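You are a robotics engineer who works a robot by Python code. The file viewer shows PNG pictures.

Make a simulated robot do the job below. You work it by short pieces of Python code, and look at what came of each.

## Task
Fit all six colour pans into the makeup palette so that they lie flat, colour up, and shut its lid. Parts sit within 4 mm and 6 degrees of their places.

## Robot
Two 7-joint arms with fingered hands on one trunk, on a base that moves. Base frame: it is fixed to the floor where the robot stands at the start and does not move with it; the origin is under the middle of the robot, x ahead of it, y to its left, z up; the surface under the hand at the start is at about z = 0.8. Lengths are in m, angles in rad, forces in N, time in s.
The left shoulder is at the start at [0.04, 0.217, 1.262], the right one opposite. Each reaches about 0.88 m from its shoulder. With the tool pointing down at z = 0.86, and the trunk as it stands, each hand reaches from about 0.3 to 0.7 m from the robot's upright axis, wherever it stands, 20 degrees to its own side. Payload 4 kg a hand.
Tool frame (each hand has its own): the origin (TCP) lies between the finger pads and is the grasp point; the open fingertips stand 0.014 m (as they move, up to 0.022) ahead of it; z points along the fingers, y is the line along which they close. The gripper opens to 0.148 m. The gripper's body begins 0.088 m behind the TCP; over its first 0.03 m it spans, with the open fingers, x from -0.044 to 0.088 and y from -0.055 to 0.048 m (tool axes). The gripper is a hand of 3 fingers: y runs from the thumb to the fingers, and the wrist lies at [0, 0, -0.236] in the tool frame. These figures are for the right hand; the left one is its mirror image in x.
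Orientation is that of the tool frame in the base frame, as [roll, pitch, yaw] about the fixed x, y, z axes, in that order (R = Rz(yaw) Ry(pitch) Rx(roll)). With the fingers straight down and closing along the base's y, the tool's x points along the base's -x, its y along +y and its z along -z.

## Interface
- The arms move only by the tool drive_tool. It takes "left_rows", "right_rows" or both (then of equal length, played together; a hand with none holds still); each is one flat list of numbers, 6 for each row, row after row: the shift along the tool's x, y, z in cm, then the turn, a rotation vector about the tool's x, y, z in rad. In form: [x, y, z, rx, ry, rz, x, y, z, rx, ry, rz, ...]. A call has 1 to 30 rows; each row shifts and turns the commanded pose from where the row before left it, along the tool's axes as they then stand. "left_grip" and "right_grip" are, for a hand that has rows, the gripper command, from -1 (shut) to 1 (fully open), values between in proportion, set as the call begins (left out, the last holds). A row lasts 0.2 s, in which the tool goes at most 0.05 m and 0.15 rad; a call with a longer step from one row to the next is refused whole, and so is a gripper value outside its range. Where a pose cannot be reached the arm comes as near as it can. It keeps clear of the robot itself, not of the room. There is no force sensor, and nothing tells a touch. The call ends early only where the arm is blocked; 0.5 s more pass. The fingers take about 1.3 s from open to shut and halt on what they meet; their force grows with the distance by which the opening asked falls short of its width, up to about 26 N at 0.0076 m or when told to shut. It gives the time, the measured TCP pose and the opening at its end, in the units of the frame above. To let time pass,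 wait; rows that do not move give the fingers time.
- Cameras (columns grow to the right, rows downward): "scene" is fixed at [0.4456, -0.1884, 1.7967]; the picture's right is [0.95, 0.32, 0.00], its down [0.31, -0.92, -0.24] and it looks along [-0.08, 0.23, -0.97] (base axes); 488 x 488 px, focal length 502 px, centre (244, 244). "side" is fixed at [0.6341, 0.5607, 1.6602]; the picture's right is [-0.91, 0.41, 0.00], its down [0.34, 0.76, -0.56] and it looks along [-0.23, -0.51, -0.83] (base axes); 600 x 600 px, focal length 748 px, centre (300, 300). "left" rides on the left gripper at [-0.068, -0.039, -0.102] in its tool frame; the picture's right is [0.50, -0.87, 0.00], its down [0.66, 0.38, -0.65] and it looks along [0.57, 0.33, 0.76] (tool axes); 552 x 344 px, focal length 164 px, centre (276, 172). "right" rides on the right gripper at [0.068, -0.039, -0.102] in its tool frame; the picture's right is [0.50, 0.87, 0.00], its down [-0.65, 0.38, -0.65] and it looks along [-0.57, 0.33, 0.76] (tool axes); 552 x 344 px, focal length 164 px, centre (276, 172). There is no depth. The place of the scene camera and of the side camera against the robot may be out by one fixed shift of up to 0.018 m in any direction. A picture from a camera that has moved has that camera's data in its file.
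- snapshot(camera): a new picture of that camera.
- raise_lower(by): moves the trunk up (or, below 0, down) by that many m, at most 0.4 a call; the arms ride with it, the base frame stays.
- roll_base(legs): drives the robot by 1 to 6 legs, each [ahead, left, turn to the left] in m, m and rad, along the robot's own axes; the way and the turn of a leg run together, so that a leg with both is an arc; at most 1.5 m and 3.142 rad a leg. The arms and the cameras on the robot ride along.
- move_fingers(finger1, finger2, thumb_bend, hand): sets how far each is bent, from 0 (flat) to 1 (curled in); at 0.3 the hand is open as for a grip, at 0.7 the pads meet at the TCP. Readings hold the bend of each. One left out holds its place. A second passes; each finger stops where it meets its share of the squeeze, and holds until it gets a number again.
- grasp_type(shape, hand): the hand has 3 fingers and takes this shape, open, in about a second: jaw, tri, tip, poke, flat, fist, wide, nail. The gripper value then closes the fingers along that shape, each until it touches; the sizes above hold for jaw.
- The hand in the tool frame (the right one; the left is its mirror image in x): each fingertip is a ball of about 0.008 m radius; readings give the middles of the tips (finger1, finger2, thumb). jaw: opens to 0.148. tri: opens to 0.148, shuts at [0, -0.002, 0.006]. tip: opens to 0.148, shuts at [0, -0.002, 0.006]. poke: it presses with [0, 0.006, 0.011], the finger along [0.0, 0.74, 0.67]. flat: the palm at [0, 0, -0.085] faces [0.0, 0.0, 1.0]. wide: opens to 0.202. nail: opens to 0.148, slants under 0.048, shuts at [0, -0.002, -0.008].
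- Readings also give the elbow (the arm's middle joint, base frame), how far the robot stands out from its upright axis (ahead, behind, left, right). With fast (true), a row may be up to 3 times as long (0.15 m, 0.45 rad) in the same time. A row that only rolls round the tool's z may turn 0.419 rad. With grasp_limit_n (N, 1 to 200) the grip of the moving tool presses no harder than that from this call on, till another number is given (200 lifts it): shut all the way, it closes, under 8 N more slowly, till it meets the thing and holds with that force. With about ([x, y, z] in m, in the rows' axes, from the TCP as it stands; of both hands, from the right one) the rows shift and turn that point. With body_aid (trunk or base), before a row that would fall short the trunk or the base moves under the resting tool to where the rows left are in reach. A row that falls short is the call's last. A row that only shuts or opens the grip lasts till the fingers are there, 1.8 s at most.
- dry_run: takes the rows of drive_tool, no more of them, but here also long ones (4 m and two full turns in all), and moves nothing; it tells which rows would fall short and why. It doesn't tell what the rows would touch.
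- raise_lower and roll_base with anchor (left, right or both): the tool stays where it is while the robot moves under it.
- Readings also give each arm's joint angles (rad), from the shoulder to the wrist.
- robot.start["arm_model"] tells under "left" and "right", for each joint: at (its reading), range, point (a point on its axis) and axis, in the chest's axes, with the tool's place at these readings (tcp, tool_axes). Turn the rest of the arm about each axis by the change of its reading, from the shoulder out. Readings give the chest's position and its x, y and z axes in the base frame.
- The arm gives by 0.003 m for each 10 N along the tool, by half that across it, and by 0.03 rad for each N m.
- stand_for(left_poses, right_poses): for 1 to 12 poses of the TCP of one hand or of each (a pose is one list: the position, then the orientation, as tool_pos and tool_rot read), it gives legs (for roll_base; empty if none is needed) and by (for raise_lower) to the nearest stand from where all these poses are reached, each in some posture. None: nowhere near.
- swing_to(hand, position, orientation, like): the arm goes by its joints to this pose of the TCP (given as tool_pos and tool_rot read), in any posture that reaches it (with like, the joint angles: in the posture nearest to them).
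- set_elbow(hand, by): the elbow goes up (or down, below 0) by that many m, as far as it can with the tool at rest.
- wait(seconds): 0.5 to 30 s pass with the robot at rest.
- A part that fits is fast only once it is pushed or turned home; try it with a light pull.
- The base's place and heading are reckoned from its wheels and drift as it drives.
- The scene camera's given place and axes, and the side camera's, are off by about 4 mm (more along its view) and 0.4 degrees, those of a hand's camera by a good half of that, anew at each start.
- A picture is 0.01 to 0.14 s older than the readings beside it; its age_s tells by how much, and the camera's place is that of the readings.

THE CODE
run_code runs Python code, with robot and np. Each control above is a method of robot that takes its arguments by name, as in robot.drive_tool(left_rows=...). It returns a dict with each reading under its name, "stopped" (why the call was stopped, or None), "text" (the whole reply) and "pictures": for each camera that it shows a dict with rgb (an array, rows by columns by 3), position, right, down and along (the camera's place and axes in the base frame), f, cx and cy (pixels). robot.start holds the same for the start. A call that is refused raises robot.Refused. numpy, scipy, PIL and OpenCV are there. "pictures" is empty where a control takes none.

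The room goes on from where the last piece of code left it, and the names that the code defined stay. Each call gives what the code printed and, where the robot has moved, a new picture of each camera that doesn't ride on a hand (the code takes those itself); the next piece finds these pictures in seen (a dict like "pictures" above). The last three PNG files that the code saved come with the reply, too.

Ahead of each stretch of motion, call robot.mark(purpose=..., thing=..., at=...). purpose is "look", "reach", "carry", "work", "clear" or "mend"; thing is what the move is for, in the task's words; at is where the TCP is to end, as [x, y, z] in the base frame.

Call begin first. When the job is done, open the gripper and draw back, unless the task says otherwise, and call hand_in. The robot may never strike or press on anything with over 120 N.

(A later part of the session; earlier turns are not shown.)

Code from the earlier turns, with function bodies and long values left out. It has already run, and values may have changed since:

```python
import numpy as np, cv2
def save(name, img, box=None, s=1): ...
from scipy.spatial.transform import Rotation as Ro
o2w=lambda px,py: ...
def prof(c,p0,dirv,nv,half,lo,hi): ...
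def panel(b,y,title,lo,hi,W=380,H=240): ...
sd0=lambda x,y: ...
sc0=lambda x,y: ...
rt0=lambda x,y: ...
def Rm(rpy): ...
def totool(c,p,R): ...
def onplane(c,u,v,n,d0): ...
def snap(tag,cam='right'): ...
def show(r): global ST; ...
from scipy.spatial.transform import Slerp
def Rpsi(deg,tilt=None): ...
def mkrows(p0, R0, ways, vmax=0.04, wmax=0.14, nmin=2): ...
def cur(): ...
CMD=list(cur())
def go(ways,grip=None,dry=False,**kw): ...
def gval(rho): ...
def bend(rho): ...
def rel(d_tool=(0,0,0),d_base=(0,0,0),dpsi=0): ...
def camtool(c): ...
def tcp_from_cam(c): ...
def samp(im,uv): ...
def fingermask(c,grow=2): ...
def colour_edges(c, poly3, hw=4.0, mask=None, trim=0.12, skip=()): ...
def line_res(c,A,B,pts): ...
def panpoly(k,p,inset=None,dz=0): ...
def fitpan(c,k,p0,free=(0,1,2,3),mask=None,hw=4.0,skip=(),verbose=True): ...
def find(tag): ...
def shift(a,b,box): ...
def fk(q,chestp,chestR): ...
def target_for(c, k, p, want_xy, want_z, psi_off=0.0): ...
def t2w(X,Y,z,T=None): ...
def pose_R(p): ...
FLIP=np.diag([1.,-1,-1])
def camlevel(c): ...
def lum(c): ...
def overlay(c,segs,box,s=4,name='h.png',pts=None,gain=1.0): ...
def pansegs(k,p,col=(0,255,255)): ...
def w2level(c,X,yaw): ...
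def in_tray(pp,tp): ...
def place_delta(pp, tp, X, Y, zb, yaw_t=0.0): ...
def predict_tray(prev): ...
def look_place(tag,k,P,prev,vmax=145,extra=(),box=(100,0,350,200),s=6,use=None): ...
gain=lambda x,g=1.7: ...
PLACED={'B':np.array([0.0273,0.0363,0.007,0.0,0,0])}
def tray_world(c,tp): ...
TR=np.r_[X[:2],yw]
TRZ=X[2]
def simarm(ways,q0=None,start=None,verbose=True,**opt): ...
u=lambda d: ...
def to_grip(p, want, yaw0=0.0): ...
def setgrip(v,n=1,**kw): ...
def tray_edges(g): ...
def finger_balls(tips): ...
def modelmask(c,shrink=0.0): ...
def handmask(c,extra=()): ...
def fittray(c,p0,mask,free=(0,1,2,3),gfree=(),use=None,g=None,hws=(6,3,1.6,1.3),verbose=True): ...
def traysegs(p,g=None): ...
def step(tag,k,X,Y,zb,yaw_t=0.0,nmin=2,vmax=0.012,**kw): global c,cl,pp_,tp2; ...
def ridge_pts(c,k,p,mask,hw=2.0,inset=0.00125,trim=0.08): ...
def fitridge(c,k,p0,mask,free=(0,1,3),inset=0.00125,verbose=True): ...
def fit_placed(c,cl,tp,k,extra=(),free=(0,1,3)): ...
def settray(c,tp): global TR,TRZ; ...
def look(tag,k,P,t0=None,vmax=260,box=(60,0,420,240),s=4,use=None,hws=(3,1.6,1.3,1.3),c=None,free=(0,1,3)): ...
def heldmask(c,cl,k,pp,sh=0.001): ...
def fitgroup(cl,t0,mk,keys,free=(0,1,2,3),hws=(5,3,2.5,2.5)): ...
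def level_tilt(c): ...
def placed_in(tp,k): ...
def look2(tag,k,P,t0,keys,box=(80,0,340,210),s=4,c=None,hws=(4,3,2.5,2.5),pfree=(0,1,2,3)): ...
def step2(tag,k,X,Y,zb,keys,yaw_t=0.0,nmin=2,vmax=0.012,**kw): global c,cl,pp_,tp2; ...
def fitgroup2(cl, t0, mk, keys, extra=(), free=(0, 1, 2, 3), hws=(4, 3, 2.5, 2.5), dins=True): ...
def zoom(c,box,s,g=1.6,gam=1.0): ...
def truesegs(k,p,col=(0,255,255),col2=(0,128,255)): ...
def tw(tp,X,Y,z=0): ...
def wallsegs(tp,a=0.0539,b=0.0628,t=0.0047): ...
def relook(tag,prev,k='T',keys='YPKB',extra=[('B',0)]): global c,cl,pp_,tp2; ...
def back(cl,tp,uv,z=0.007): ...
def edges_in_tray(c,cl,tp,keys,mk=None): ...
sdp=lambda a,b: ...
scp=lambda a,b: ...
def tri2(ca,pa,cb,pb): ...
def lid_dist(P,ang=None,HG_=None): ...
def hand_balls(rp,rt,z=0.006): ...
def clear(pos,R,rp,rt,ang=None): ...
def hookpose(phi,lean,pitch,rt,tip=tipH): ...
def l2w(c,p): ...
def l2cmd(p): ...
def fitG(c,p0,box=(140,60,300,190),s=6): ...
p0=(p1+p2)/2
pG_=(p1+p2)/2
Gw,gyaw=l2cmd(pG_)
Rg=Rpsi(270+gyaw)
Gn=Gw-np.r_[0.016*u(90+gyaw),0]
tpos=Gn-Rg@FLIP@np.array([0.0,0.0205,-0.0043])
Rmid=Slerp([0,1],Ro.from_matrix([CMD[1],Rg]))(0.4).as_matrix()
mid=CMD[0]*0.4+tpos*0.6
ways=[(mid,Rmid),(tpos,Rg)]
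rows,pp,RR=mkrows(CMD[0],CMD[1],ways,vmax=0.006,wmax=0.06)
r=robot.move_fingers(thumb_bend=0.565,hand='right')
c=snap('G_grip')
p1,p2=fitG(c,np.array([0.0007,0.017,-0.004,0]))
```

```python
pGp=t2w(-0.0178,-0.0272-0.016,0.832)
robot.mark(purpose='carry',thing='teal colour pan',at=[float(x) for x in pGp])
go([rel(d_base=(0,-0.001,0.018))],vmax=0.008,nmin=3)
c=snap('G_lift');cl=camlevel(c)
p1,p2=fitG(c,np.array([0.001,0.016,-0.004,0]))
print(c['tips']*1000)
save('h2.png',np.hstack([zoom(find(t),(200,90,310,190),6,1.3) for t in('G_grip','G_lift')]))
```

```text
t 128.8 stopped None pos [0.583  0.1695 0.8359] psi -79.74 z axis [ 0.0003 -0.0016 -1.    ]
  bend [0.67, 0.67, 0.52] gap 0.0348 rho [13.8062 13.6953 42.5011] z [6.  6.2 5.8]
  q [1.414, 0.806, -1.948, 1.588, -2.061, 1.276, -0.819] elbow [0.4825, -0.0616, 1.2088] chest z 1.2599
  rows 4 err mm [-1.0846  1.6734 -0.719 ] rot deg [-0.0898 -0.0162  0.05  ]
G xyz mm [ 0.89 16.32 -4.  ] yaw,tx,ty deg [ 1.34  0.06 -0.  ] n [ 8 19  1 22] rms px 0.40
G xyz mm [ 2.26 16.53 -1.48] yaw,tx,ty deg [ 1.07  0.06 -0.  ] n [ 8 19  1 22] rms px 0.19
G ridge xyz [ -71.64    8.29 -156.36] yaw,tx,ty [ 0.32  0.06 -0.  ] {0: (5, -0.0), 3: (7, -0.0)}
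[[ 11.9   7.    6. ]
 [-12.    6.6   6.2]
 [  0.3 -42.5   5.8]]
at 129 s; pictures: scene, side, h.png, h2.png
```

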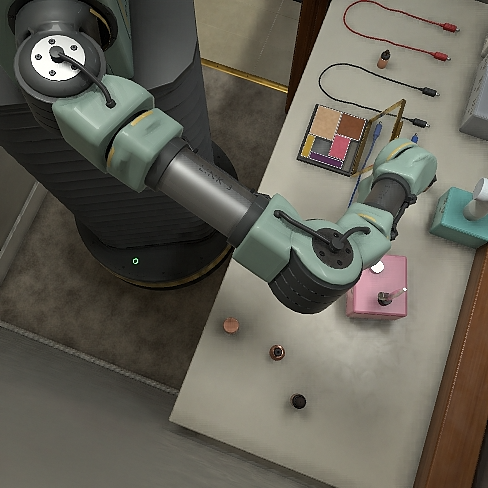

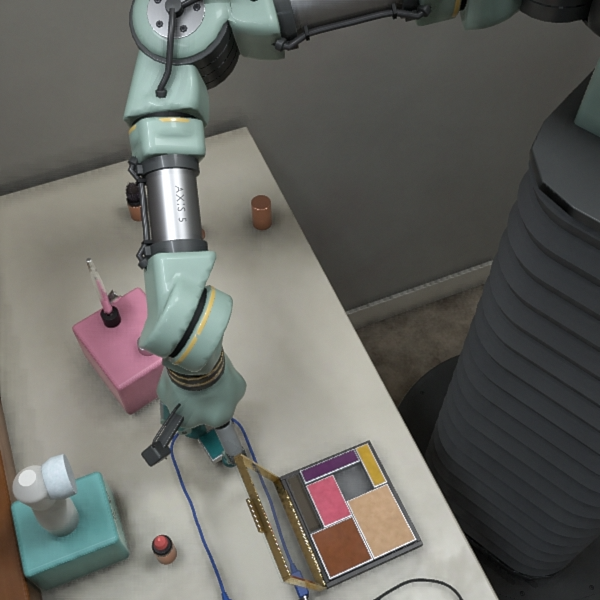

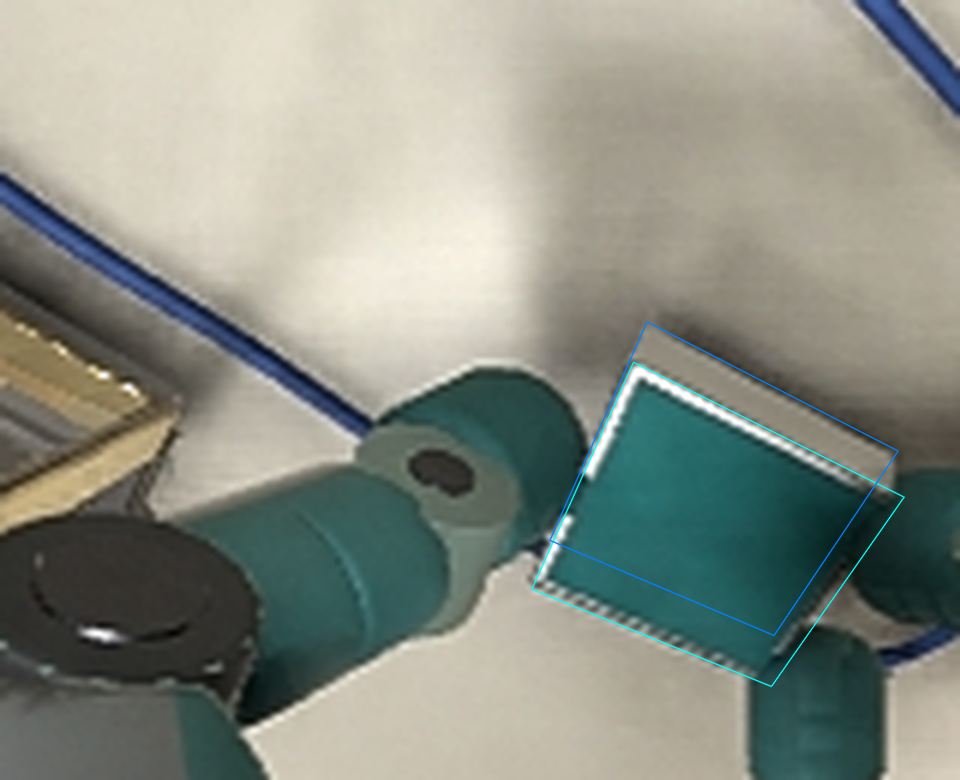

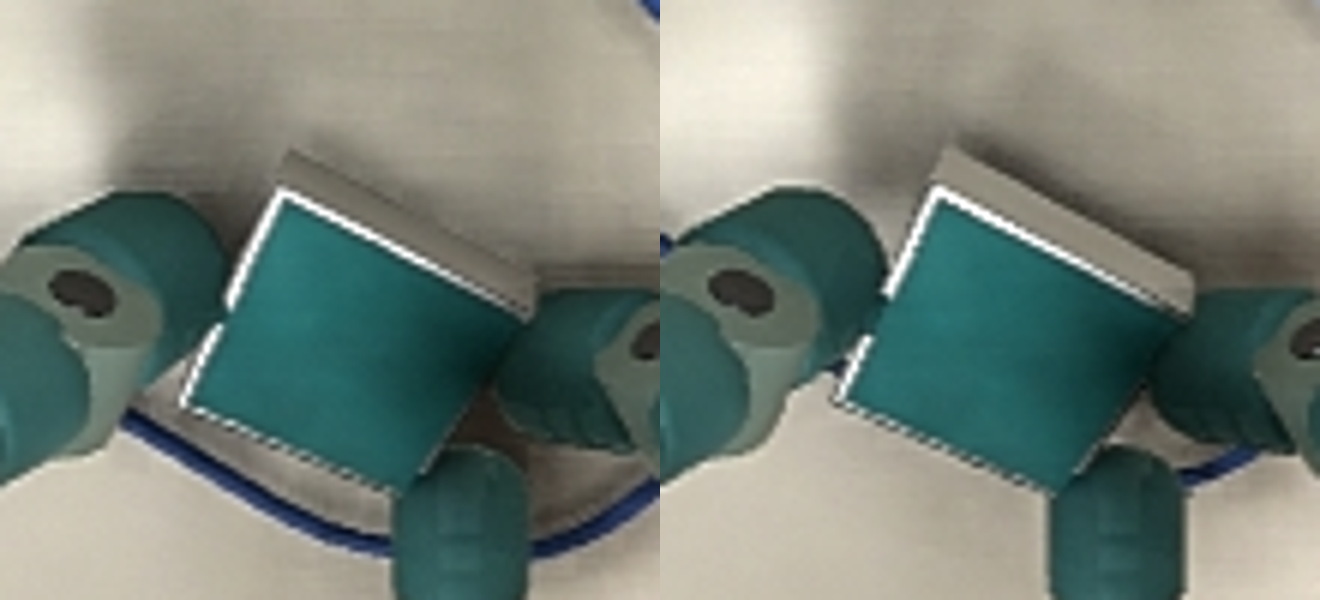

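```python
pp_=np.array([0.0011,0.0163,-0.0038,np.radians(0.9),0,0])
Rp=Rpsi(270+np.degrees(TR[2])-0.9)
cen=t2w(-0.01775,-0.0272,0.8125+0.007+0.005+0.0115)
over=cen-Rp@FLIP@pp_[:3];print(over)
ways=[(np.array([0.555,0.166,0.848]),Rpsi(274)),(np.array([0.490,0.178,0.852]),Rpsi(269)),(np.array([0.458,0.225,0.850]),Rp),(over,Rp)]
rows,pp,RR=mkrows(CMD[0],CMD[1],ways,vmax=0.028,wmax=0.12)
for p,R in zip(pp,RR): print(np.round(p,4),*clear(p+[0,0.0007,-0.002],R,0.014,0.043))
go(ways,vmax=0.028,wmax=0.12)
c=snap('G_over');cl=camlevel(c)
t0=np.r_[w2level(c,[TR[0],TR[1],TRZ],TR[2]),level_tilt(c)]
p1,p2=fitG(c,pp_)
mk=heldmask(c,cl,'G',pp_)
tp2,pts=fitgroup(cl,t0,mk,'YPKBT',hws=(5,4,3,2.5,2.5))
d,yaw=in_tray(pp_,tp2);print('G X,Y,bottom',d*1000-[0,0,11.5],yaw)
segs=truesegs('G',pp_)
for kk in PLACED: segs+=truesegs(kk,placed_in(tp2,kk),(0,255,0))[:4]
overlay(cl,segs,(80,20,340,230),4,gain=1.3,pts=pts)
save('h2.png',zoom(c,(180,70,320,200),8,1.3))
```

```text
[0.4517 0.2756 0.8398]
[0.5841 0.1678 0.8366] {'f1': 86, 'brush': 60, 'lip': 87, 'f2': 84, 'thumb': 11, 'body': 28, 'wrist': 75, 'cam': 53} [19.6 19.6 19.6]
[0.5722 0.1665 0.8425] {'f1': 85, 'brush': 67, 'lip': 96, 'f2': 82, 'thumb': 10, 'body': 31, 'wrist': 80, 'cam': 49} [25.5 25.5 25.5]
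[0.5477 0.1662 0.8488] {'f1': 80, 'brush': 87, 'lip': 112, 'f2': 81, 'thumb': 14, 'body': 36, 'wrist': 88, 'cam': 40} [31.8 31.8 31.8]
[0.5204 0.1695 0.8509] {'f1': 77, 'brush': 112, 'lip': 126, 'f2': 82, 'thumb': 26, 'body': 45, 'wrist': 94, 'cam': 31} [33.9 33.9 33.9]
[0.4955 0.1759 0.8519] {'f1': 76, 'brush': 135, 'lip': 140, 'f2': 87, 'thumb': 41, 'body': 56, 'wrist': 102, 'cam': 26} [34.9 34.9 34.9]
[0.4768 0.1887 0.8517] {'f1': 74, 'brush': 153, 'lip': 149, 'f2': 89, 'thumb': 52, 'body': 62, 'wrist': 106, 'cam': 25} [34.7 34.7 34.7]
[0.4619 0.213  0.8507] {'f1': 65, 'brush': 169, 'lip': 154, 'f2': 86, 'thumb': 63, 'body': 65, 'wrist': 107, 'cam': 29} [33.7 33.7 33.7]
[0.4555 0.2372 0.8486] {'f1': 55, 'brush': 180, 'lip': 155, 'f2': 83, 'thumb': 68, 'body': 66, 'wrist': 106, 'cam': 33} [31.6 31.6 31.6]
[0.4522 0.2623 0.8432] {'f1': 49, 'brush': 190, 'lip': 156, 'f2': 83, 'thumb': 70, 'body': 67, 'wrist': 104, 'cam': 33} [26.2 26.2 26.2]
[0.4517 0.2756 0.8398] {'f1': 48, 'brush': 196, 'lip': 157, 'f2': 82, 'thumb': 69, 'body': 66, 'wrist': 102, 'cam': 32} [22.8 22.8 22.8]
t 131.0 stopped None pos [0.4495 0.2773 0.8383] psi -91.43 z axis [-0.0032 -0.0075 -1.    ]
  bend [0.67, 0.67, 0.52] gap 0.0348 rho [13.8062 13.6953 42.5011] z [6.  6.2 5.8]
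  q [1.36, 0.576, -1.911, 1.892, -2.311, 1.435, -0.099] elbow [0.4897, 0.0238, 1.1883] chest z 1.2607
  rows 9 err mm [-2.1777  1.71   -1.5   ] rot deg [-0.4304  0.1831  0.1089]
G xyz mm [ 1.35 16.64 -3.8 ] yaw,tx,ty deg [ 0.69  0.31 -0.14] n [ 8 19  2 22] rms px 0.73
G xyz mm [ 3.29 16.99 -0.27] yaw,tx,ty deg [ 0.19  0.31 -0.14] n [ 8 20  1 22] rms px 0.40
G ridge xyz [ 0.87 16.66 -4.06] yaw,tx,ty [ 0.14  0.31 -0.14] {0: (25, 0.03), 1: (22, -0.03), 2: (8, 0.09), 3: (39, -0.0)}
group xyz [ 18.42  40.4  -27.38] [ 0.98  0.31 -0.14]
    P {0: (20, -0.28), 2: (15, 0.07), 3: (8, -0.28)}
    K {0: (33, -0.09), 1: (22, 0.14), 2: (39, -0.26), 3: (26, -0.36)}
    B {0: (32, 0.29), 1: (45, -0.15), 2: (46, -0.47)}
    T {0: (7, -0.46), 2: (57, 0.03), 3: (33, -0.57)}
G X,Y,bottom [-17.6673 -23.6698  12.249 ] -0.0837567545555018
at 131 s; pictures: scene, side, h.png, h2.png
```

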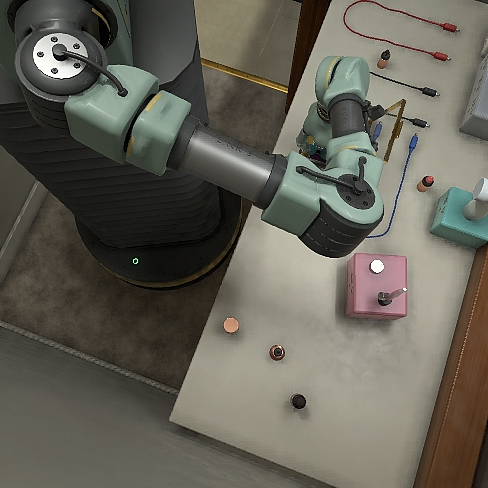

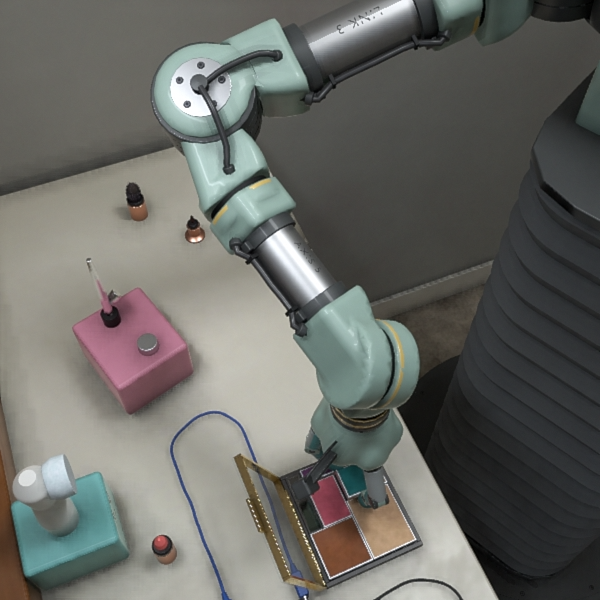

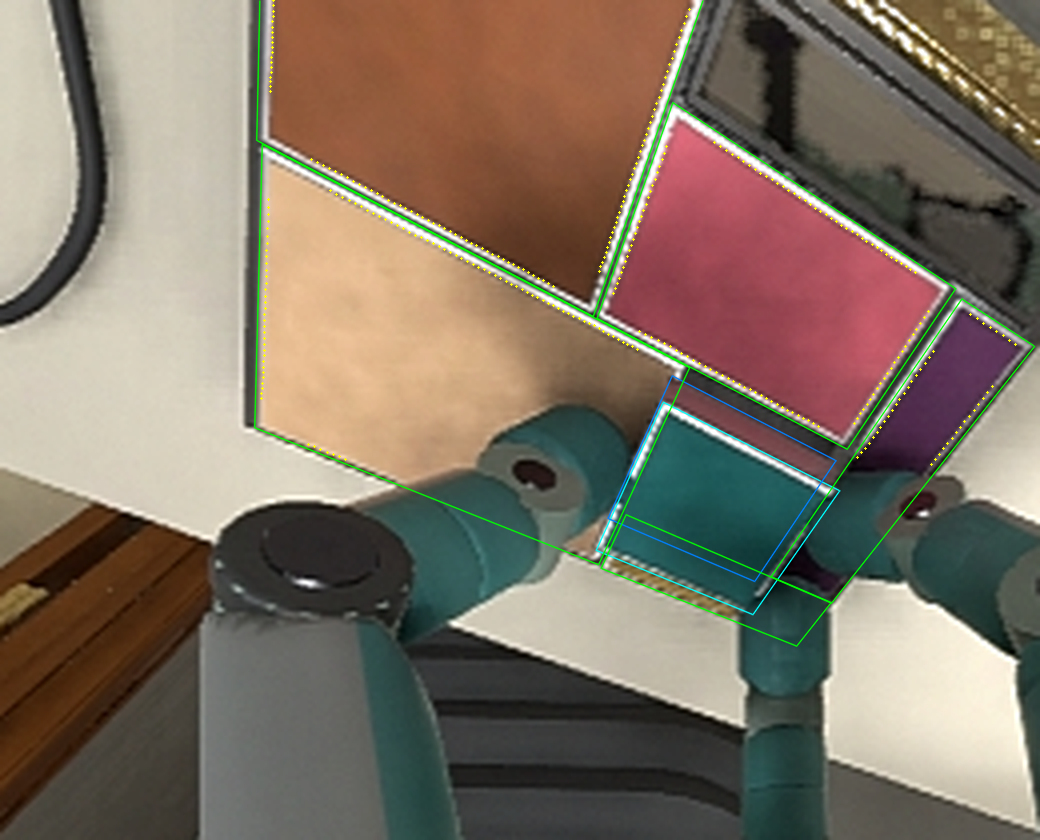

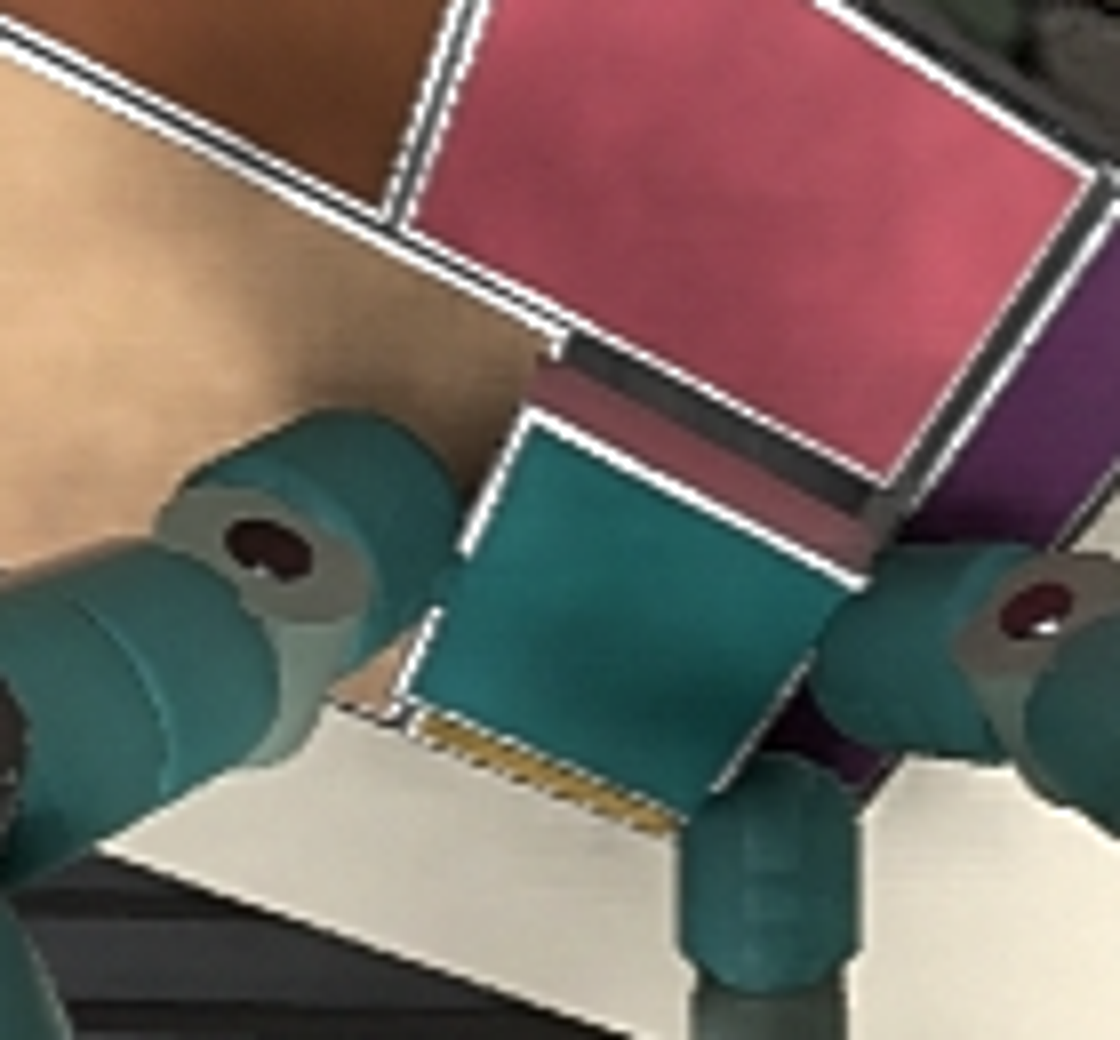

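```python
def measG(c,t0,P):
    cl=camlevel(c);tl=level_tilt(c)
    g=fitridge(cl,'G',np.r_[P[:4],0,0],modelmask(c,0.003),free=(0,1,2,3))
    mk=heldmask(c,cl,'G',g)
    tp,pts=fitgroup(cl,np.r_[t0[:4],tl],mk,'PKBT',hws=(4,3,2.5,2.5))
    d,yaw=in_tray(g,tp);print('=> G X,Y,bottom',d*1000-[0,0,11.5],'yaw %.2f'%yaw)
    edges_in_tray(c,cl,tp,'PKT',heldmask(c,cl,'G',g,0.002))
    return cl,g,tp,pts
cl,pp_,tp2,pts=measG(c,tp2,pp_)
tpos,tR=place_delta(pp_,tp2,-0.01775,-0.0271,0.0088,0.0);print((tpos-CMD[0])*1000)
prev=(CMD[0].copy(),CMD[1].copy(),tp2.copy())
go([(tpos,tR)],vmax=0.003,nmin=2)
c=snap('G_near');cl,pp_,tp2,pts=measG(c,predict_tray(prev),pp_)
segs=truesegs('G',pp_)
for kk in PLACED: segs+=truesegs(kk,placed_in(tp2,kk),(0,255,0))[:4]
overlay(cl,segs,(220,90,310,190),12,gain=1.3)
save('h2.png',zoom(c,(220,90,310,190),12,1.3,0.8))
```

```text
G ridge xyz [ 0.78 16.64 -4.21] yaw,tx,ty [0.22 0.   0.  ] {0: (25, 0.02), 1: (21, -0.03), 2: (8, 0.09), 3: (39, 0.0)}
group xyz [ 18.42  40.4  -27.38] [ 0.98  0.31 -0.14]
    P {0: (20, -0.28), 2: (15, 0.07), 3: (8, -0.28)}
    K {0: (33, -0.09), 1: (22, 0.14), 2: (39, -0.26), 3: (26, -0.36)}
    B {0: (32, 0.29), 1: (45, -0.15), 2: (46, -0.47)}
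    T {0: (7, -0.46), 2: (57, 0.03), 3: (33, -0.57)}
=> G X,Y,bottom [-17.9813 -23.3238  11.8408] yaw -0.76
P ridge  | Y=-45.88 (32, 2..29, 0.0 deg) | Y=-61.49 (24, 8..29, 0.1 deg) | X=34.41 (14, -60..-48, 0.1 deg)
P colour  | Y=-47.06 (20, 0..25, -0.1 deg) | Y=-61.12 (16, 5..25, -0.2 deg) | X=33.63 (8, -59..-49, 0.6 deg)
K ridge  | X=1.77 (57, -39..4, -0.1 deg) | Y=-42.19 (39, 4..32, 0.0 deg) | X=35.05 (68, -39..4, -0.0 deg) | Y=8.66 (45, 4..32, 0.1 deg)
K colour  | X=2.28 (33, -36..2, 0.2 deg) | Y=-42.04 (22, 6..30, -0.1 deg) | X=34.40 (39, -36..2, -0.1 deg) | Y=7.97 (26, 6..30, -0.1 deg)
T ridge  | X=-0.23 (98, -2..56, -0.1 deg)
T colour  | X=-51.26 (8, 44..53, -0.8 deg) | X=-0.92 (57, 1..53, -0.2 deg) | Y=61.05 (33, -45..-7, 0.1 deg)
pan in tray frame: X -17.98 Y -23.32 bottom 11.84 yaw -0.76
[ 0.4235 -3.7768 -3.0604]
t 132.1 stopped None pos [0.4516 0.272  0.8348] psi -90.69 z axis [ 0.003  -0.0026 -1.    ]
  bend [0.67, 0.67, 0.52] gap 0.0348 rho [13.8062 13.6953 42.5011] z [6.  6.2 5.8]
  q [1.354, 0.586, -1.918, 1.897, -2.325, 1.422, -0.108] elbow [0.4906, 0.0201, 1.183] chest z 1.2607
  rows 3 err mm [-0.5012  0.1868 -1.9396] rot deg [-0.1507 -0.17    0.091 ]
G ridge xyz [ 0.79 16.65 -4.21] yaw,tx,ty [0.2 0.  0. ] {0: (24, 0.04), 1: (25, -0.02), 2: (8, 0.11), 3: (39, -0.0)}
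group xyz [ 17.93  44.55 -23.88] [0.22 0.17 0.12]
    P {0: (19, -0.28), 2: (15, 0.07), 3: (9, -0.27)}
    K {0: (11, -0.15), 1: (22, 0.18), 2: (41, -0.21), 3: (27, -0.37)}
    B {0: (29, 0.35), 1: (48, -0.16), 2: (48, -0.59)}
    T {0: (11, -0.42), 1: (8, 0.38), 2: (60, 0.01), 3: (34, -0.6)}
=> G X,Y,bottom [-17.2848 -27.7735   8.2164] yaw -0.02
P ridge  | Y=-45.94 (33, 2..29, 0.0 deg) | Y=-61.51 (27, 6..29, 0.0 deg) | X=34.40 (15, -60..-48, 0.0 deg)
P colour  | Y=-47.06 (19, 2..25, 0.1 deg) | Y=-61.13 (19, -26..25, 0.7 deg) | X=33.62 (9, -59..-49, -0.4 deg)
K ridge  | X=1.75 (19, -9..4, 0.0 deg) | Y=-42.24 (39, 4..32, 0.2 deg) | X=35.03 (71, -39..4, 0.0 deg) | Y=8.63 (47, 4..32, 0.1 deg)
K colour  | X=2.24 (11, -9..2, 0.1 deg) | Y=-42.01 (22, 6..30, -0.1 deg) | X=34.37 (41, -36..2, -0.2 deg) | Y=7.96 (27, 6..30, -0.3 deg)
T ridge  | Y=-7.49 (16, -47..-4, 0.2 deg) | X=-0.20 (104, -2..56, -0.0 deg)
T colour  | X=-51.22 (13, 39..53, -0.5 deg) | Y=-6.93 (10, -45..-7, 1.4 deg) | X=-0.91 (60, 1..53, -0.1 deg) | Y=61.06 (34, -45..-7, -0.1 deg)
at 132 s; pictures: scene, side, h.png, h2.png
```

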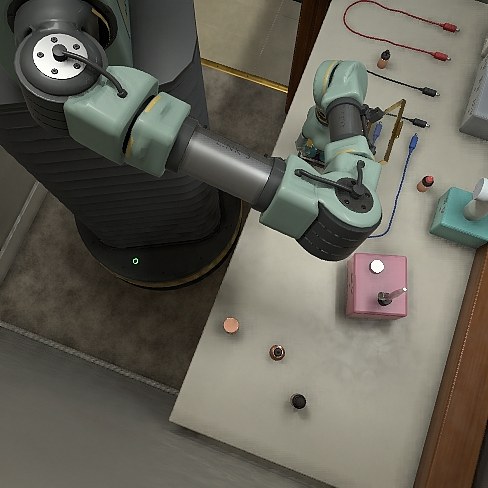

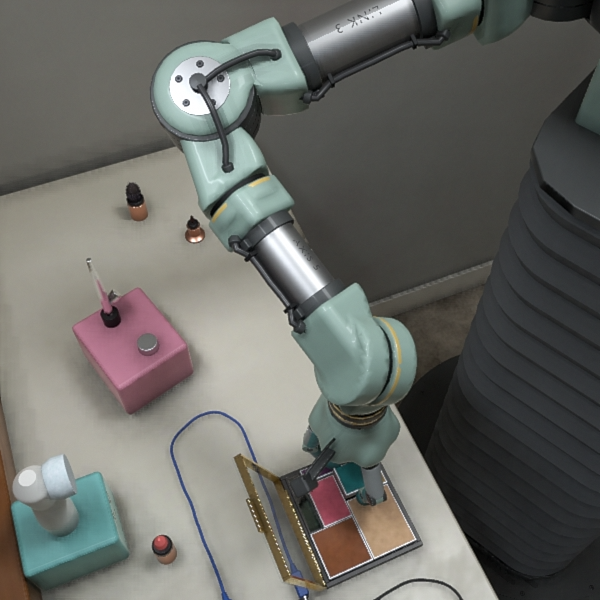

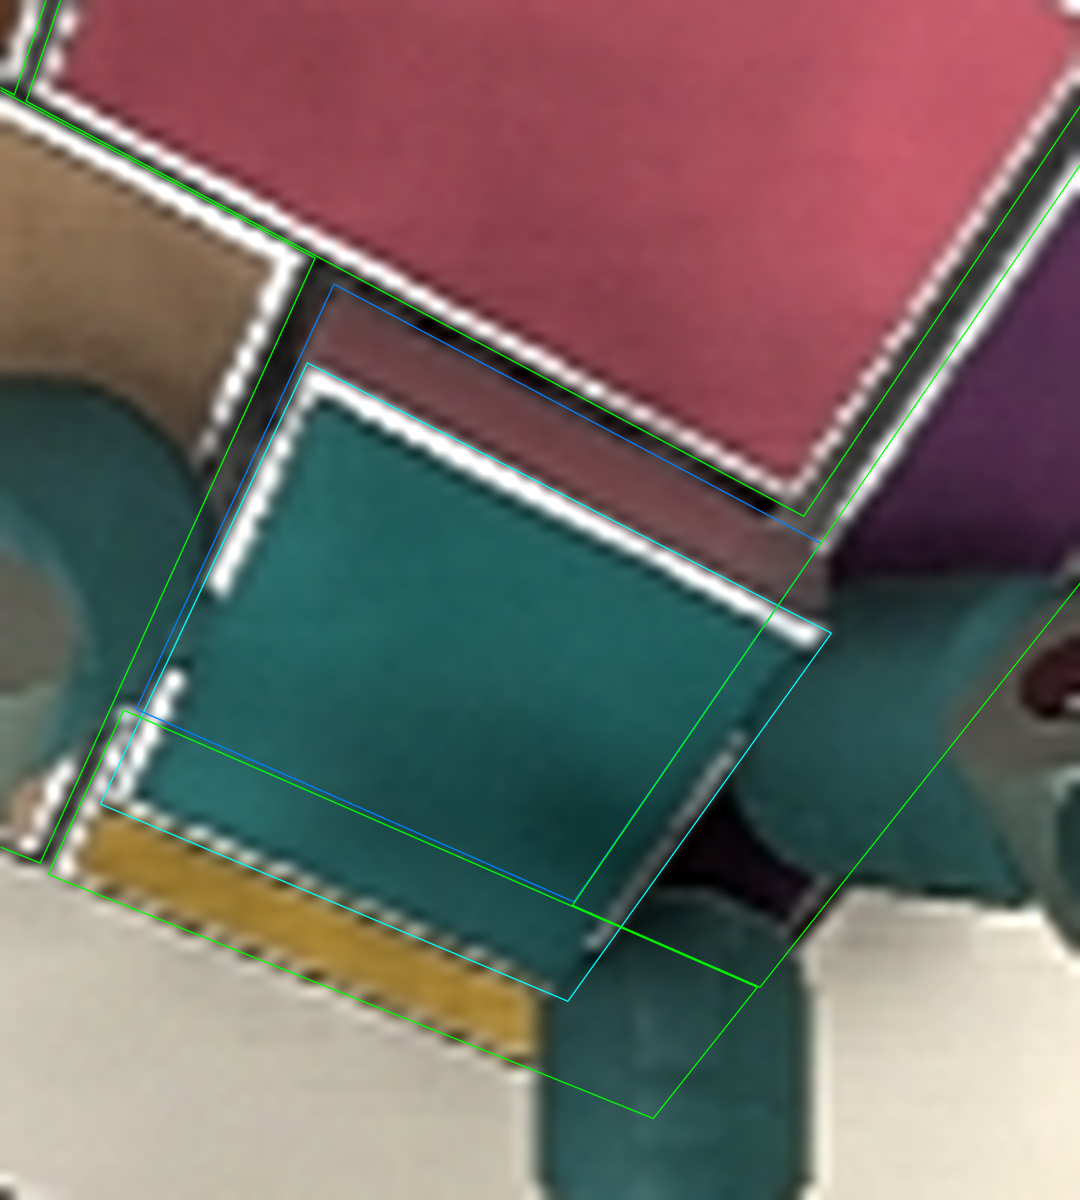

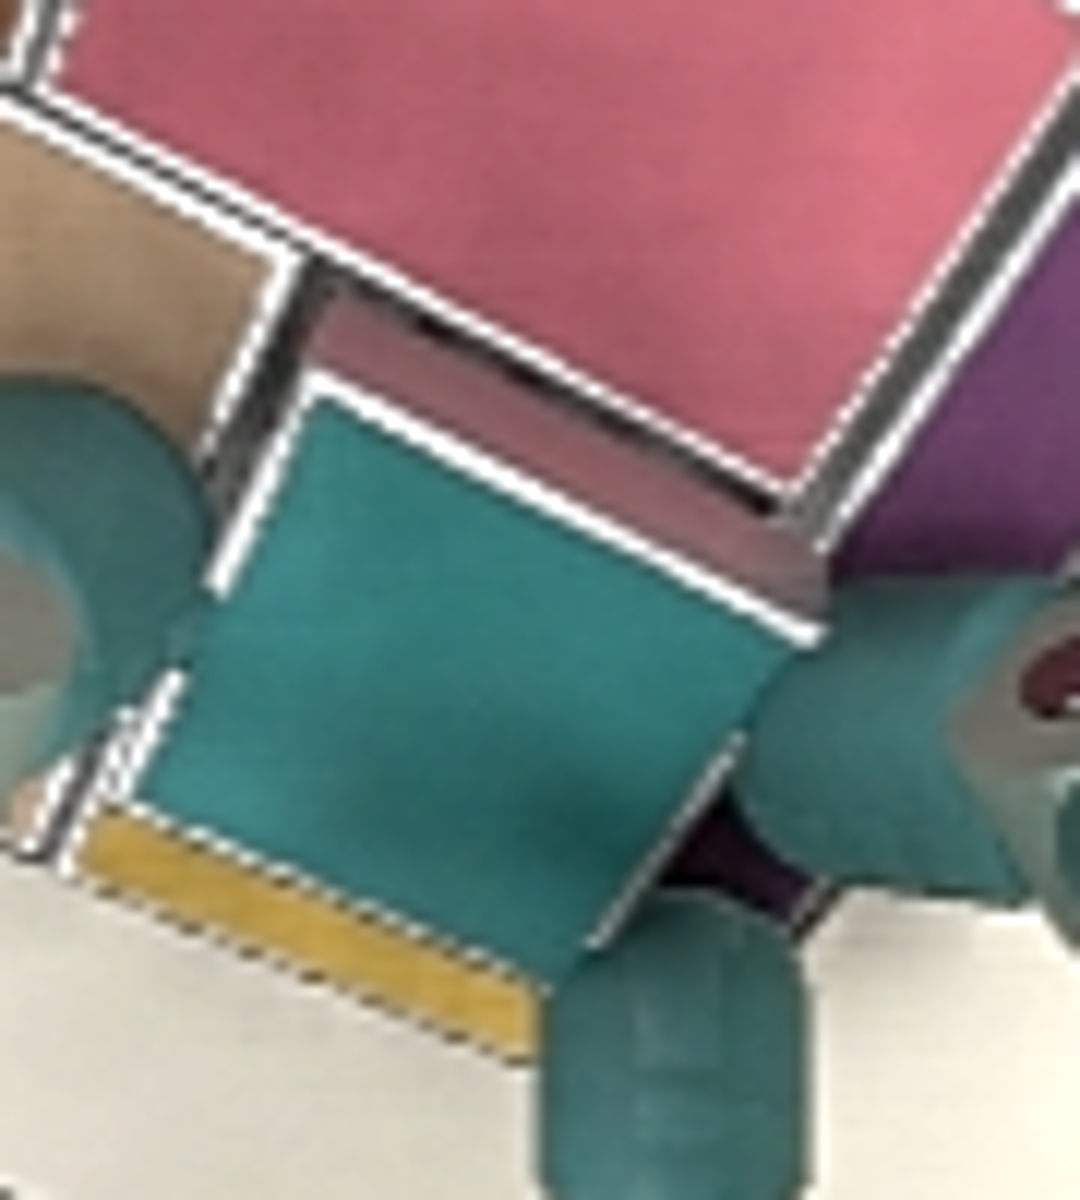

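```python
prev=(CMD[0].copy(),CMD[1].copy(),tp2.copy())
go([rel(d_base=(-0.0002,0.0011,0))],vmax=0.002,nmin=1)
c=snap('G_near2');cl,pp_,tp2,pts=measG(c,predict_tray(prev),pp_)
save('h2.png',zoom(c,(220,90,310,190),12,1.3,0.8))
```

```text
t 132.7 stopped None pos [0.4511 0.2735 0.8356] psi -90.63 z axis [ 0.0009 -0.0046 -1.    ]
  bend [0.67, 0.67, 0.52] gap 0.0348 rho [13.8062 13.6953 42.5011] z [6.  6.2 5.8]
  q [1.356, 0.586, -1.918, 1.897, -2.323, 1.424, -0.11] elbow [0.4918, 0.018, 1.1845] chest z 1.2607
  rows 2 err mm [-0.8012  0.5868 -1.1396] rot deg [-0.2638 -0.0541  0.1484]
G ridge xyz [ 0.78 16.65 -4.23] yaw,tx,ty [0.25 0.   0.  ] {0: (25, 0.03), 1: (19, -0.03), 2: (8, 0.07), 3: (39, -0.0)}
group xyz [ 17.88  44.32 -24.05] [0.1  0.26 0.19]
    P {0: (19, -0.25), 2: (15, 0.1), 3: (9, -0.19)}
    K {0: (10, -0.11), 1: (22, 0.16), 2: (41, -0.21), 3: (26, -0.4)}
    B {0: (29, 0.39), 1: (48, -0.16), 2: (48, -0.47)}
    T {0: (11, -0.39), 1: (4, 0.43), 2: (60, 0.03), 3: (34, -0.55)}
=> G X,Y,bottom [-17.209  -27.5578   8.3913] yaw 0.15
P ridge  | Y=-45.91 (33, 2..29, 0.1 deg) | Y=-61.52 (23, 10..29, -0.0 deg) | X=34.35 (15, -60..-48, -0.2 deg)
P colour  | Y=-47.09 (19, 2..25, 0.2 deg) | Y=-61.11 (18, -26..25, 0.8 deg) | X=33.56 (9, -59..-49, -0.2 deg)
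K ridge  | X=1.69 (19, -9..4, 0.0 deg) | Y=-42.22 (39, 4..32, 0.0 deg) | X=35.01 (71, -39..4, 0.0 deg) | Y=8.65 (47, 4..32, 0.1 deg)
K colour  | X=2.27 (10, -8..2, 0.3 deg) | Y=-42.03 (22, 6..30, -0.0 deg) | X=34.36 (41, -36..2, -0.0 deg) | Y=7.99 (26, 6..30, -0.1 deg)
T ridge  | Y=-7.51 (9, -47..-4, 0.2 deg) | X=-0.21 (103, -2..56, -0.0 deg)
T colour  | X=-51.20 (12, 40..53, -0.3 deg) | Y=-6.90 (6, -43..-10, 0.9 deg) | X=-0.92 (60, 1..53, -0.1 deg) | Y=61.03 (34, -45..-7, 0.2 deg)
at 133 s; pictures: scene, side, h2.png
```

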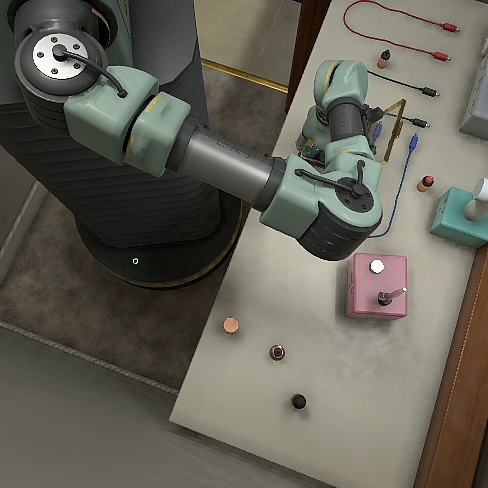

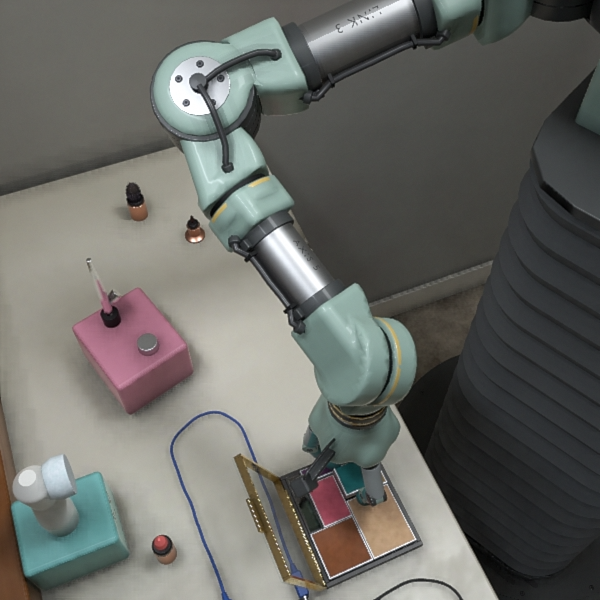

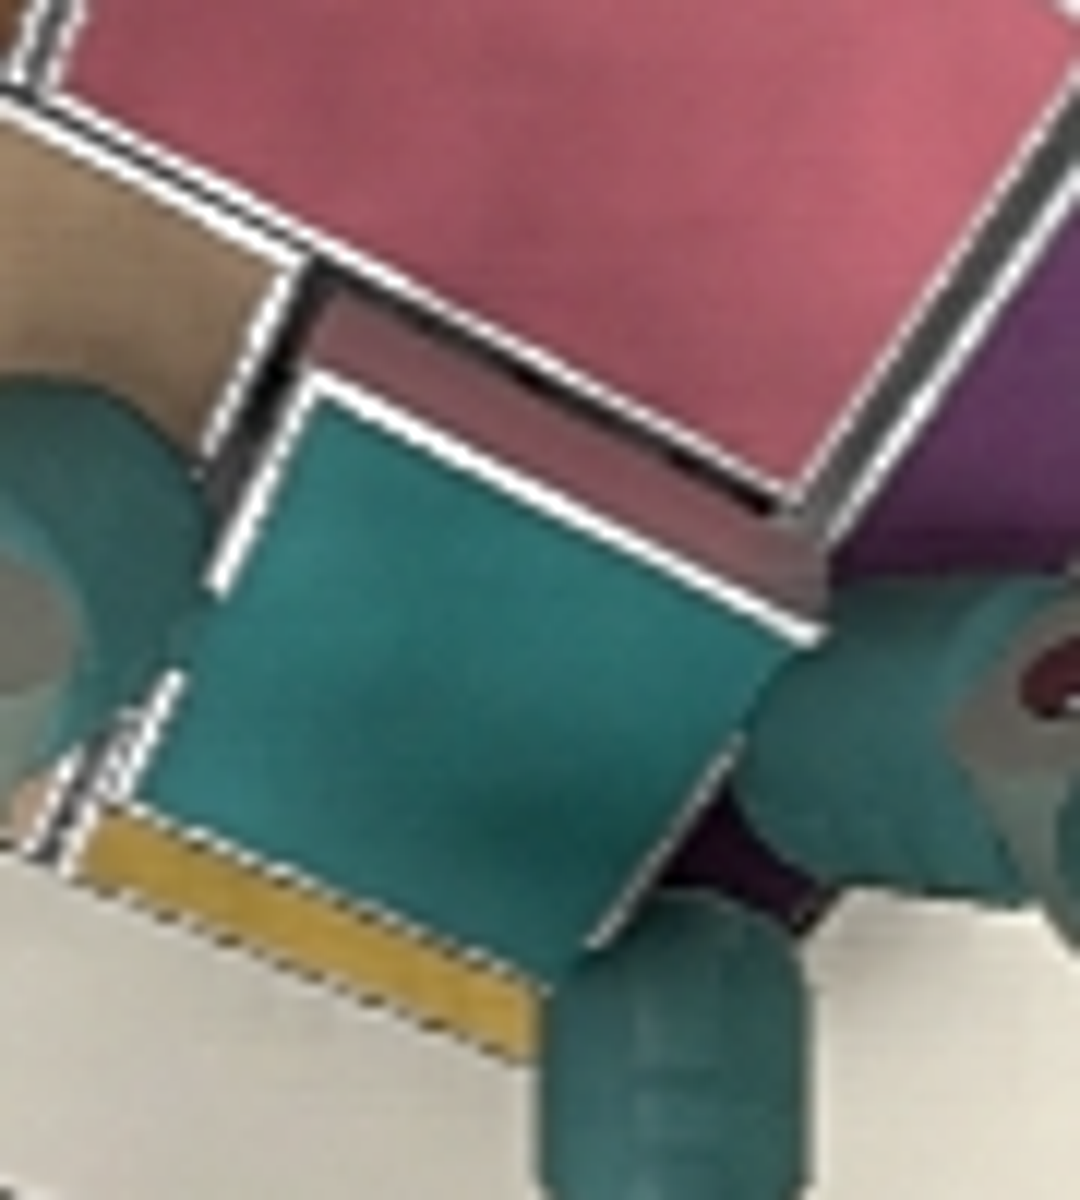

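```python
prev=(CMD[0].copy(),CMD[1].copy(),tp2.copy())
go([rel(d_base=(-0.0002,0.0007,-0.0003)),rel(d_base=(-0.0002,0.0007,-0.0028))],vmax=0.001,nmin=4)
c=snap('G_set');cl,pp_,tp2,pts=measG(c,predict_tray(prev),pp_)
save('h2.png',zoom(c,(220,90,310,190),12,1.3,0.8))
```

```text
t 134.0 stopped None pos [0.4507 0.2741 0.833 ] psi -90.63 z axis [ 0.0009 -0.0046 -1.    ]
  bend [0.67, 0.67, 0.52] gap 0.0348 rho [13.8062 13.6953 42.5011] z [6.  6.2 5.8]
  q [1.351, 0.583, -1.92, 1.892, -2.327, 1.421, -0.108] elbow [0.4909, 0.0203, 1.1845] chest z 1.2607
  rows 5 err mm [-1.0012  0.4868 -0.9396] rot deg [-0.2638 -0.0541  0.1484]
G ridge xyz [ 0.78 16.64 -4.24] yaw,tx,ty [0.24 0.   0.  ] {0: (25, 0.03), 1: (22, -0.05), 2: (8, 0.1), 3: (39, -0.01)}
group xyz [ 18.3   43.46 -21.66] [0.1  0.22 0.12]
    P {0: (19, -0.31), 2: (15, 0.09), 3: (9, -0.16)}
    K {0: (10, -0.1), 1: (23, 0.14), 2: (42, -0.2), 3: (27, -0.43)}
    B {0: (30, 0.36), 1: (49, -0.19), 2: (48, -0.5)}
    T {0: (9, -0.4), 2: (61, 0.02), 3: (35, -0.64)}
=> G X,Y,bottom [-17.6031 -26.7251   5.9832] yaw 0.14
P ridge  | Y=-45.88 (32, 3..29, 0.0 deg) | Y=-61.50 (24, 9..29, -0.1 deg) | X=34.35 (15, -60..-48, -0.0 deg)
P colour  | Y=-47.04 (19, 2..25, -0.2 deg) | Y=-61.10 (17, -26..25, 0.7 deg) | X=33.55 (9, -59..-49, -0.5 deg)
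K ridge  | X=1.72 (18, -8..4, 0.0 deg) | Y=-42.21 (40, 4..32, -0.0 deg) | X=35.01 (72, -39..4, 0.1 deg) | Y=8.65 (47, 4..32, 0.1 deg)
K colour  | X=2.28 (10, -8..2, -0.1 deg) | Y=-42.03 (23, 6..30, -0.2 deg) | X=34.36 (42, -36..2, 0.0 deg) | Y=8.00 (27, 6..30, -0.1 deg)
T ridge  | X=-0.20 (105, -2..56, 0.0 deg)
T colour  | X=-51.16 (11, 41..53, -0.2 deg) | X=-0.91 (61, 1..53, -0.1 deg) | Y=61.08 (35, -45..-7, 0.1 deg)
at 134 s; pictures: scene, side, h2.png
```

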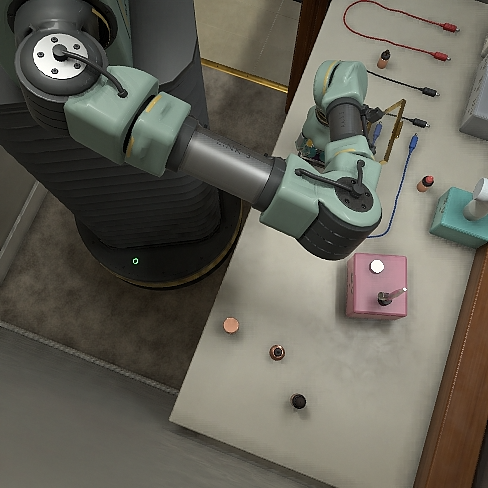

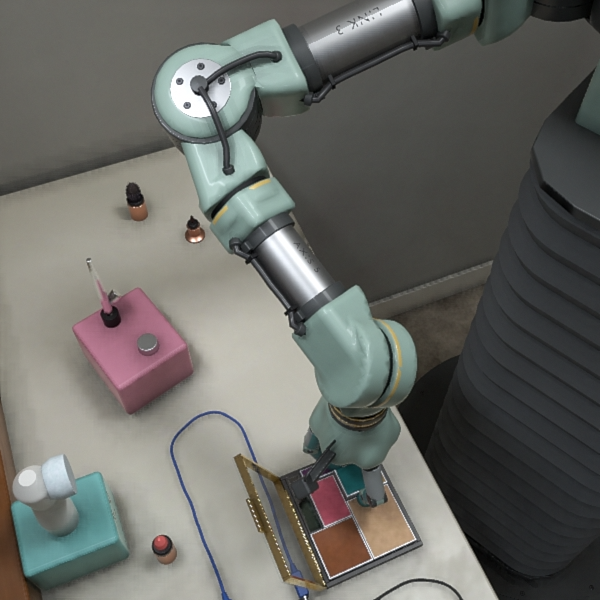

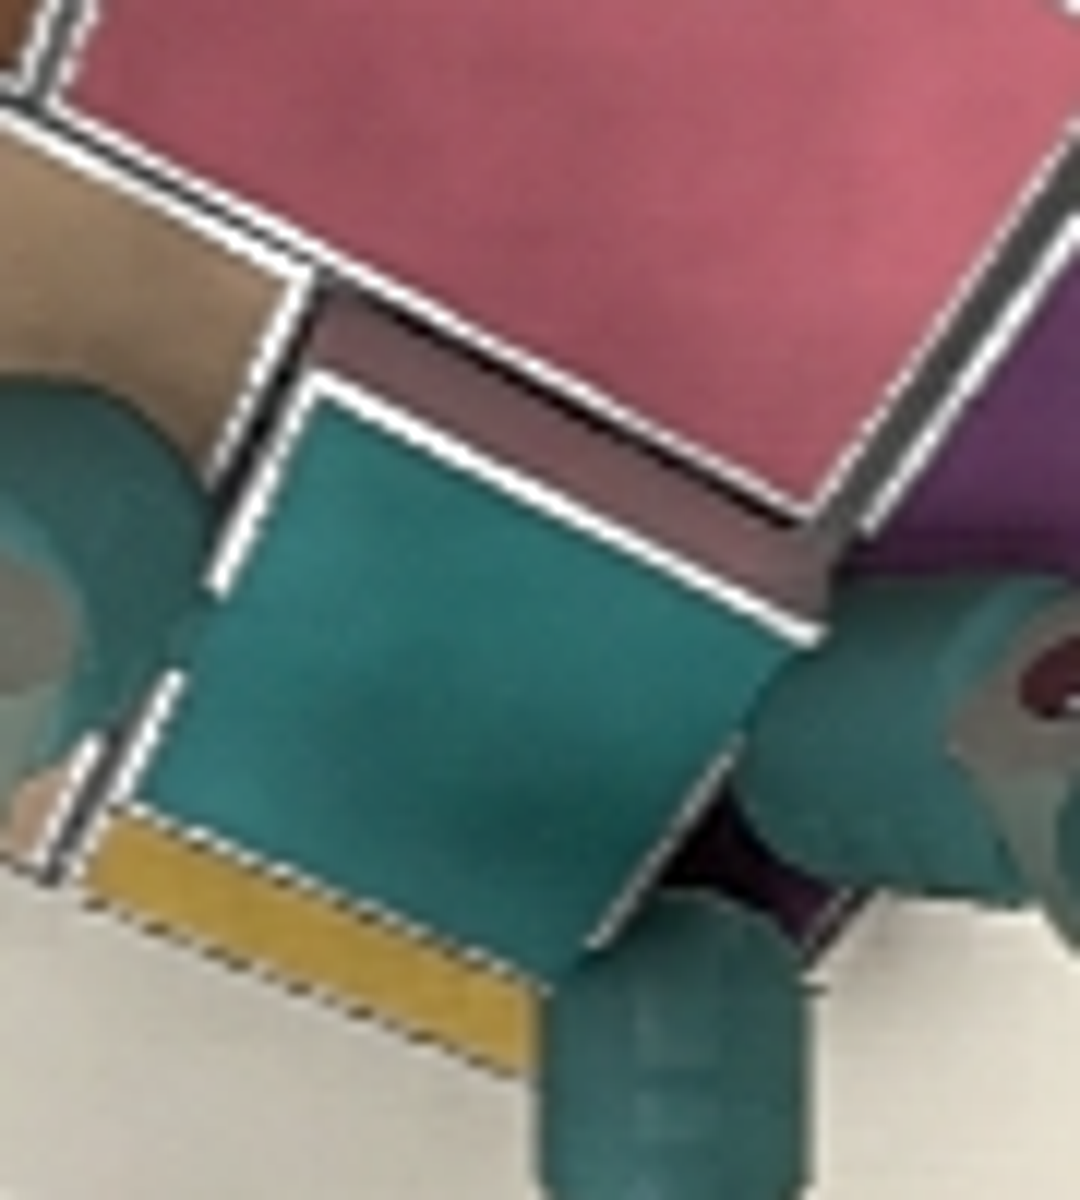

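```python
robot.mark(purpose='clear',thing='teal colour pan',at=[float(x) for x in CMD[0]])
r=robot.move_fingers(finger1=0.625,finger2=0.625,thumb_bend=0.495,hand='right');show(r)
c=snap('G_rel');cl=camlevel(c)
save('h2.png',zoom(c,(180,60,340,210),7,1.3,0.8))
PLACED['G']=np.array([-0.0176,-0.0267,0.007,0,0,0])
mk=modelmask(c,0.001)
tp2,pts=fitgroup(cl,np.r_[tp2[:4],level_tilt(c)],mk,'YPKBT',hws=(3,2.5,2.5))
q=fitridge(cl,'G',placed_in(tp2,'G'),modelmask(c,0.003),free=(0,1,2,3));print(in_tray(q,tp2))
edges_in_tray(c,cl,tp2,'GYPKT')
```

```text
t 135.4 stopped None pos [0.451  0.274  0.8326] psi -90.63 z axis [ 0.0009 -0.0046 -1.    ]
  bend [0.64, 0.64, 0.49] gap 0.044 rho [19.3    19.6825 47.0001] z [6.2 6.  6.2]
  q [1.349, 0.583, -1.92, 1.89, -2.327, 1.419, -0.11] elbow [0.4909, 0.0203, 1.1845] chest z 1.2607
group xyz [ 17.95  43.64 -20.78] [-0.05  0.22  0.12]
    Y {0: (21, -0.38), 2: (20, 0.27), 3: (6, 0.08)}
    P {0: (27, -0.4), 2: (17, 0.17), 3: (9, -0.47)}
    K {0: (35, -0.0), 1: (23, 0.25), 2: (42, -0.3), 3: (27, -0.44)}
    B {0: (30, 0.6), 1: (49, -0.18), 2: (49, -0.43)}
    T {0: (8, -0.34), 1: (19, 0.07), 2: (62, -0.01), 3: (35, -0.41)}
G ridge xyz [ 4.82 17.86 -4.39] yaw,tx,ty [0.34 0.22 0.12] {0: (33, 0.06), 1: (34, -0.09), 2: (29, 0.08), 3: (40, -0.06)}
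(array([-0.0131, -0.0257,  0.0165]), np.float64(0.38580033566603333))
G ridge  | Y=-9.49 (31, -32..-4, 0.4 deg) | X=-33.78 (32, -41..-13, -0.4 deg) | Y=-42.65 (28, -32..-3, 0.5 deg) | X=-0.47 (37, -41..-13, -0.4 deg)
G colour  | Y=-10.57 (18, -30..-5, 0.4 deg) | X=-33.38 (18, -39..-15, 0.1 deg) | Y=-42.17 (16, -30..-5, 0.2 deg) | X=-1.51 (21, -39..-15, -0.4 deg)
Y ridge  | X=-37.06 (34, -46..-14, -0.3 deg) | Y=-10.46 (8, -50..-40, -0.4 deg)
Y colour  | X=-52.04 (22, -49..-17, -0.1 deg) | X=-37.98 (20, -45..-17, -0.4 deg) | Y=-11.21 (6, -50..-39, -0.0 deg)
P ridge  | Y=-45.79 (57, -30..29, 0.2 deg) | Y=-61.32 (19, 12..29, 0.1 deg) | X=34.54 (15, -60..-48, -0.2 deg)
P colour  | Y=-46.98 (29, -26..25, 0.4 deg) | Y=-61.07 (19, -26..25, 0.5 deg) | X=33.73 (9, -59..-49, -0.2 deg)
K ridge  | X=1.88 (60, -39..4, -0.3 deg) | Y=-42.08 (40, 4..32, 0.1 deg) | X=35.07 (73, -39..4, -0.1 deg) | Y=8.64 (47, 4..32, 0.3 deg)
K colour  | X=2.34 (35, -36..2, 0.1 deg) | Y=-41.97 (23, 6..30, 0.1 deg) | X=34.41 (42, -36..2, -0.2 deg) | Y=7.99 (27, 6..30, -0.0 deg)
T ridge  | Y=-7.46 (45, -47..-4, 0.1 deg) | X=-0.20 (106, -2..56, -0.2 deg)
T colour  | X=-51.16 (10, 1..53, -0.5 deg) | Y=-7.14 (24, -45..-7, 0.2 deg) | X=-0.89 (62, 1..53, -0.3 deg) | Y=60.96 (35, -45..-7, 0.2 deg)
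at 135 s; pictures: scene, side, h2.png
```

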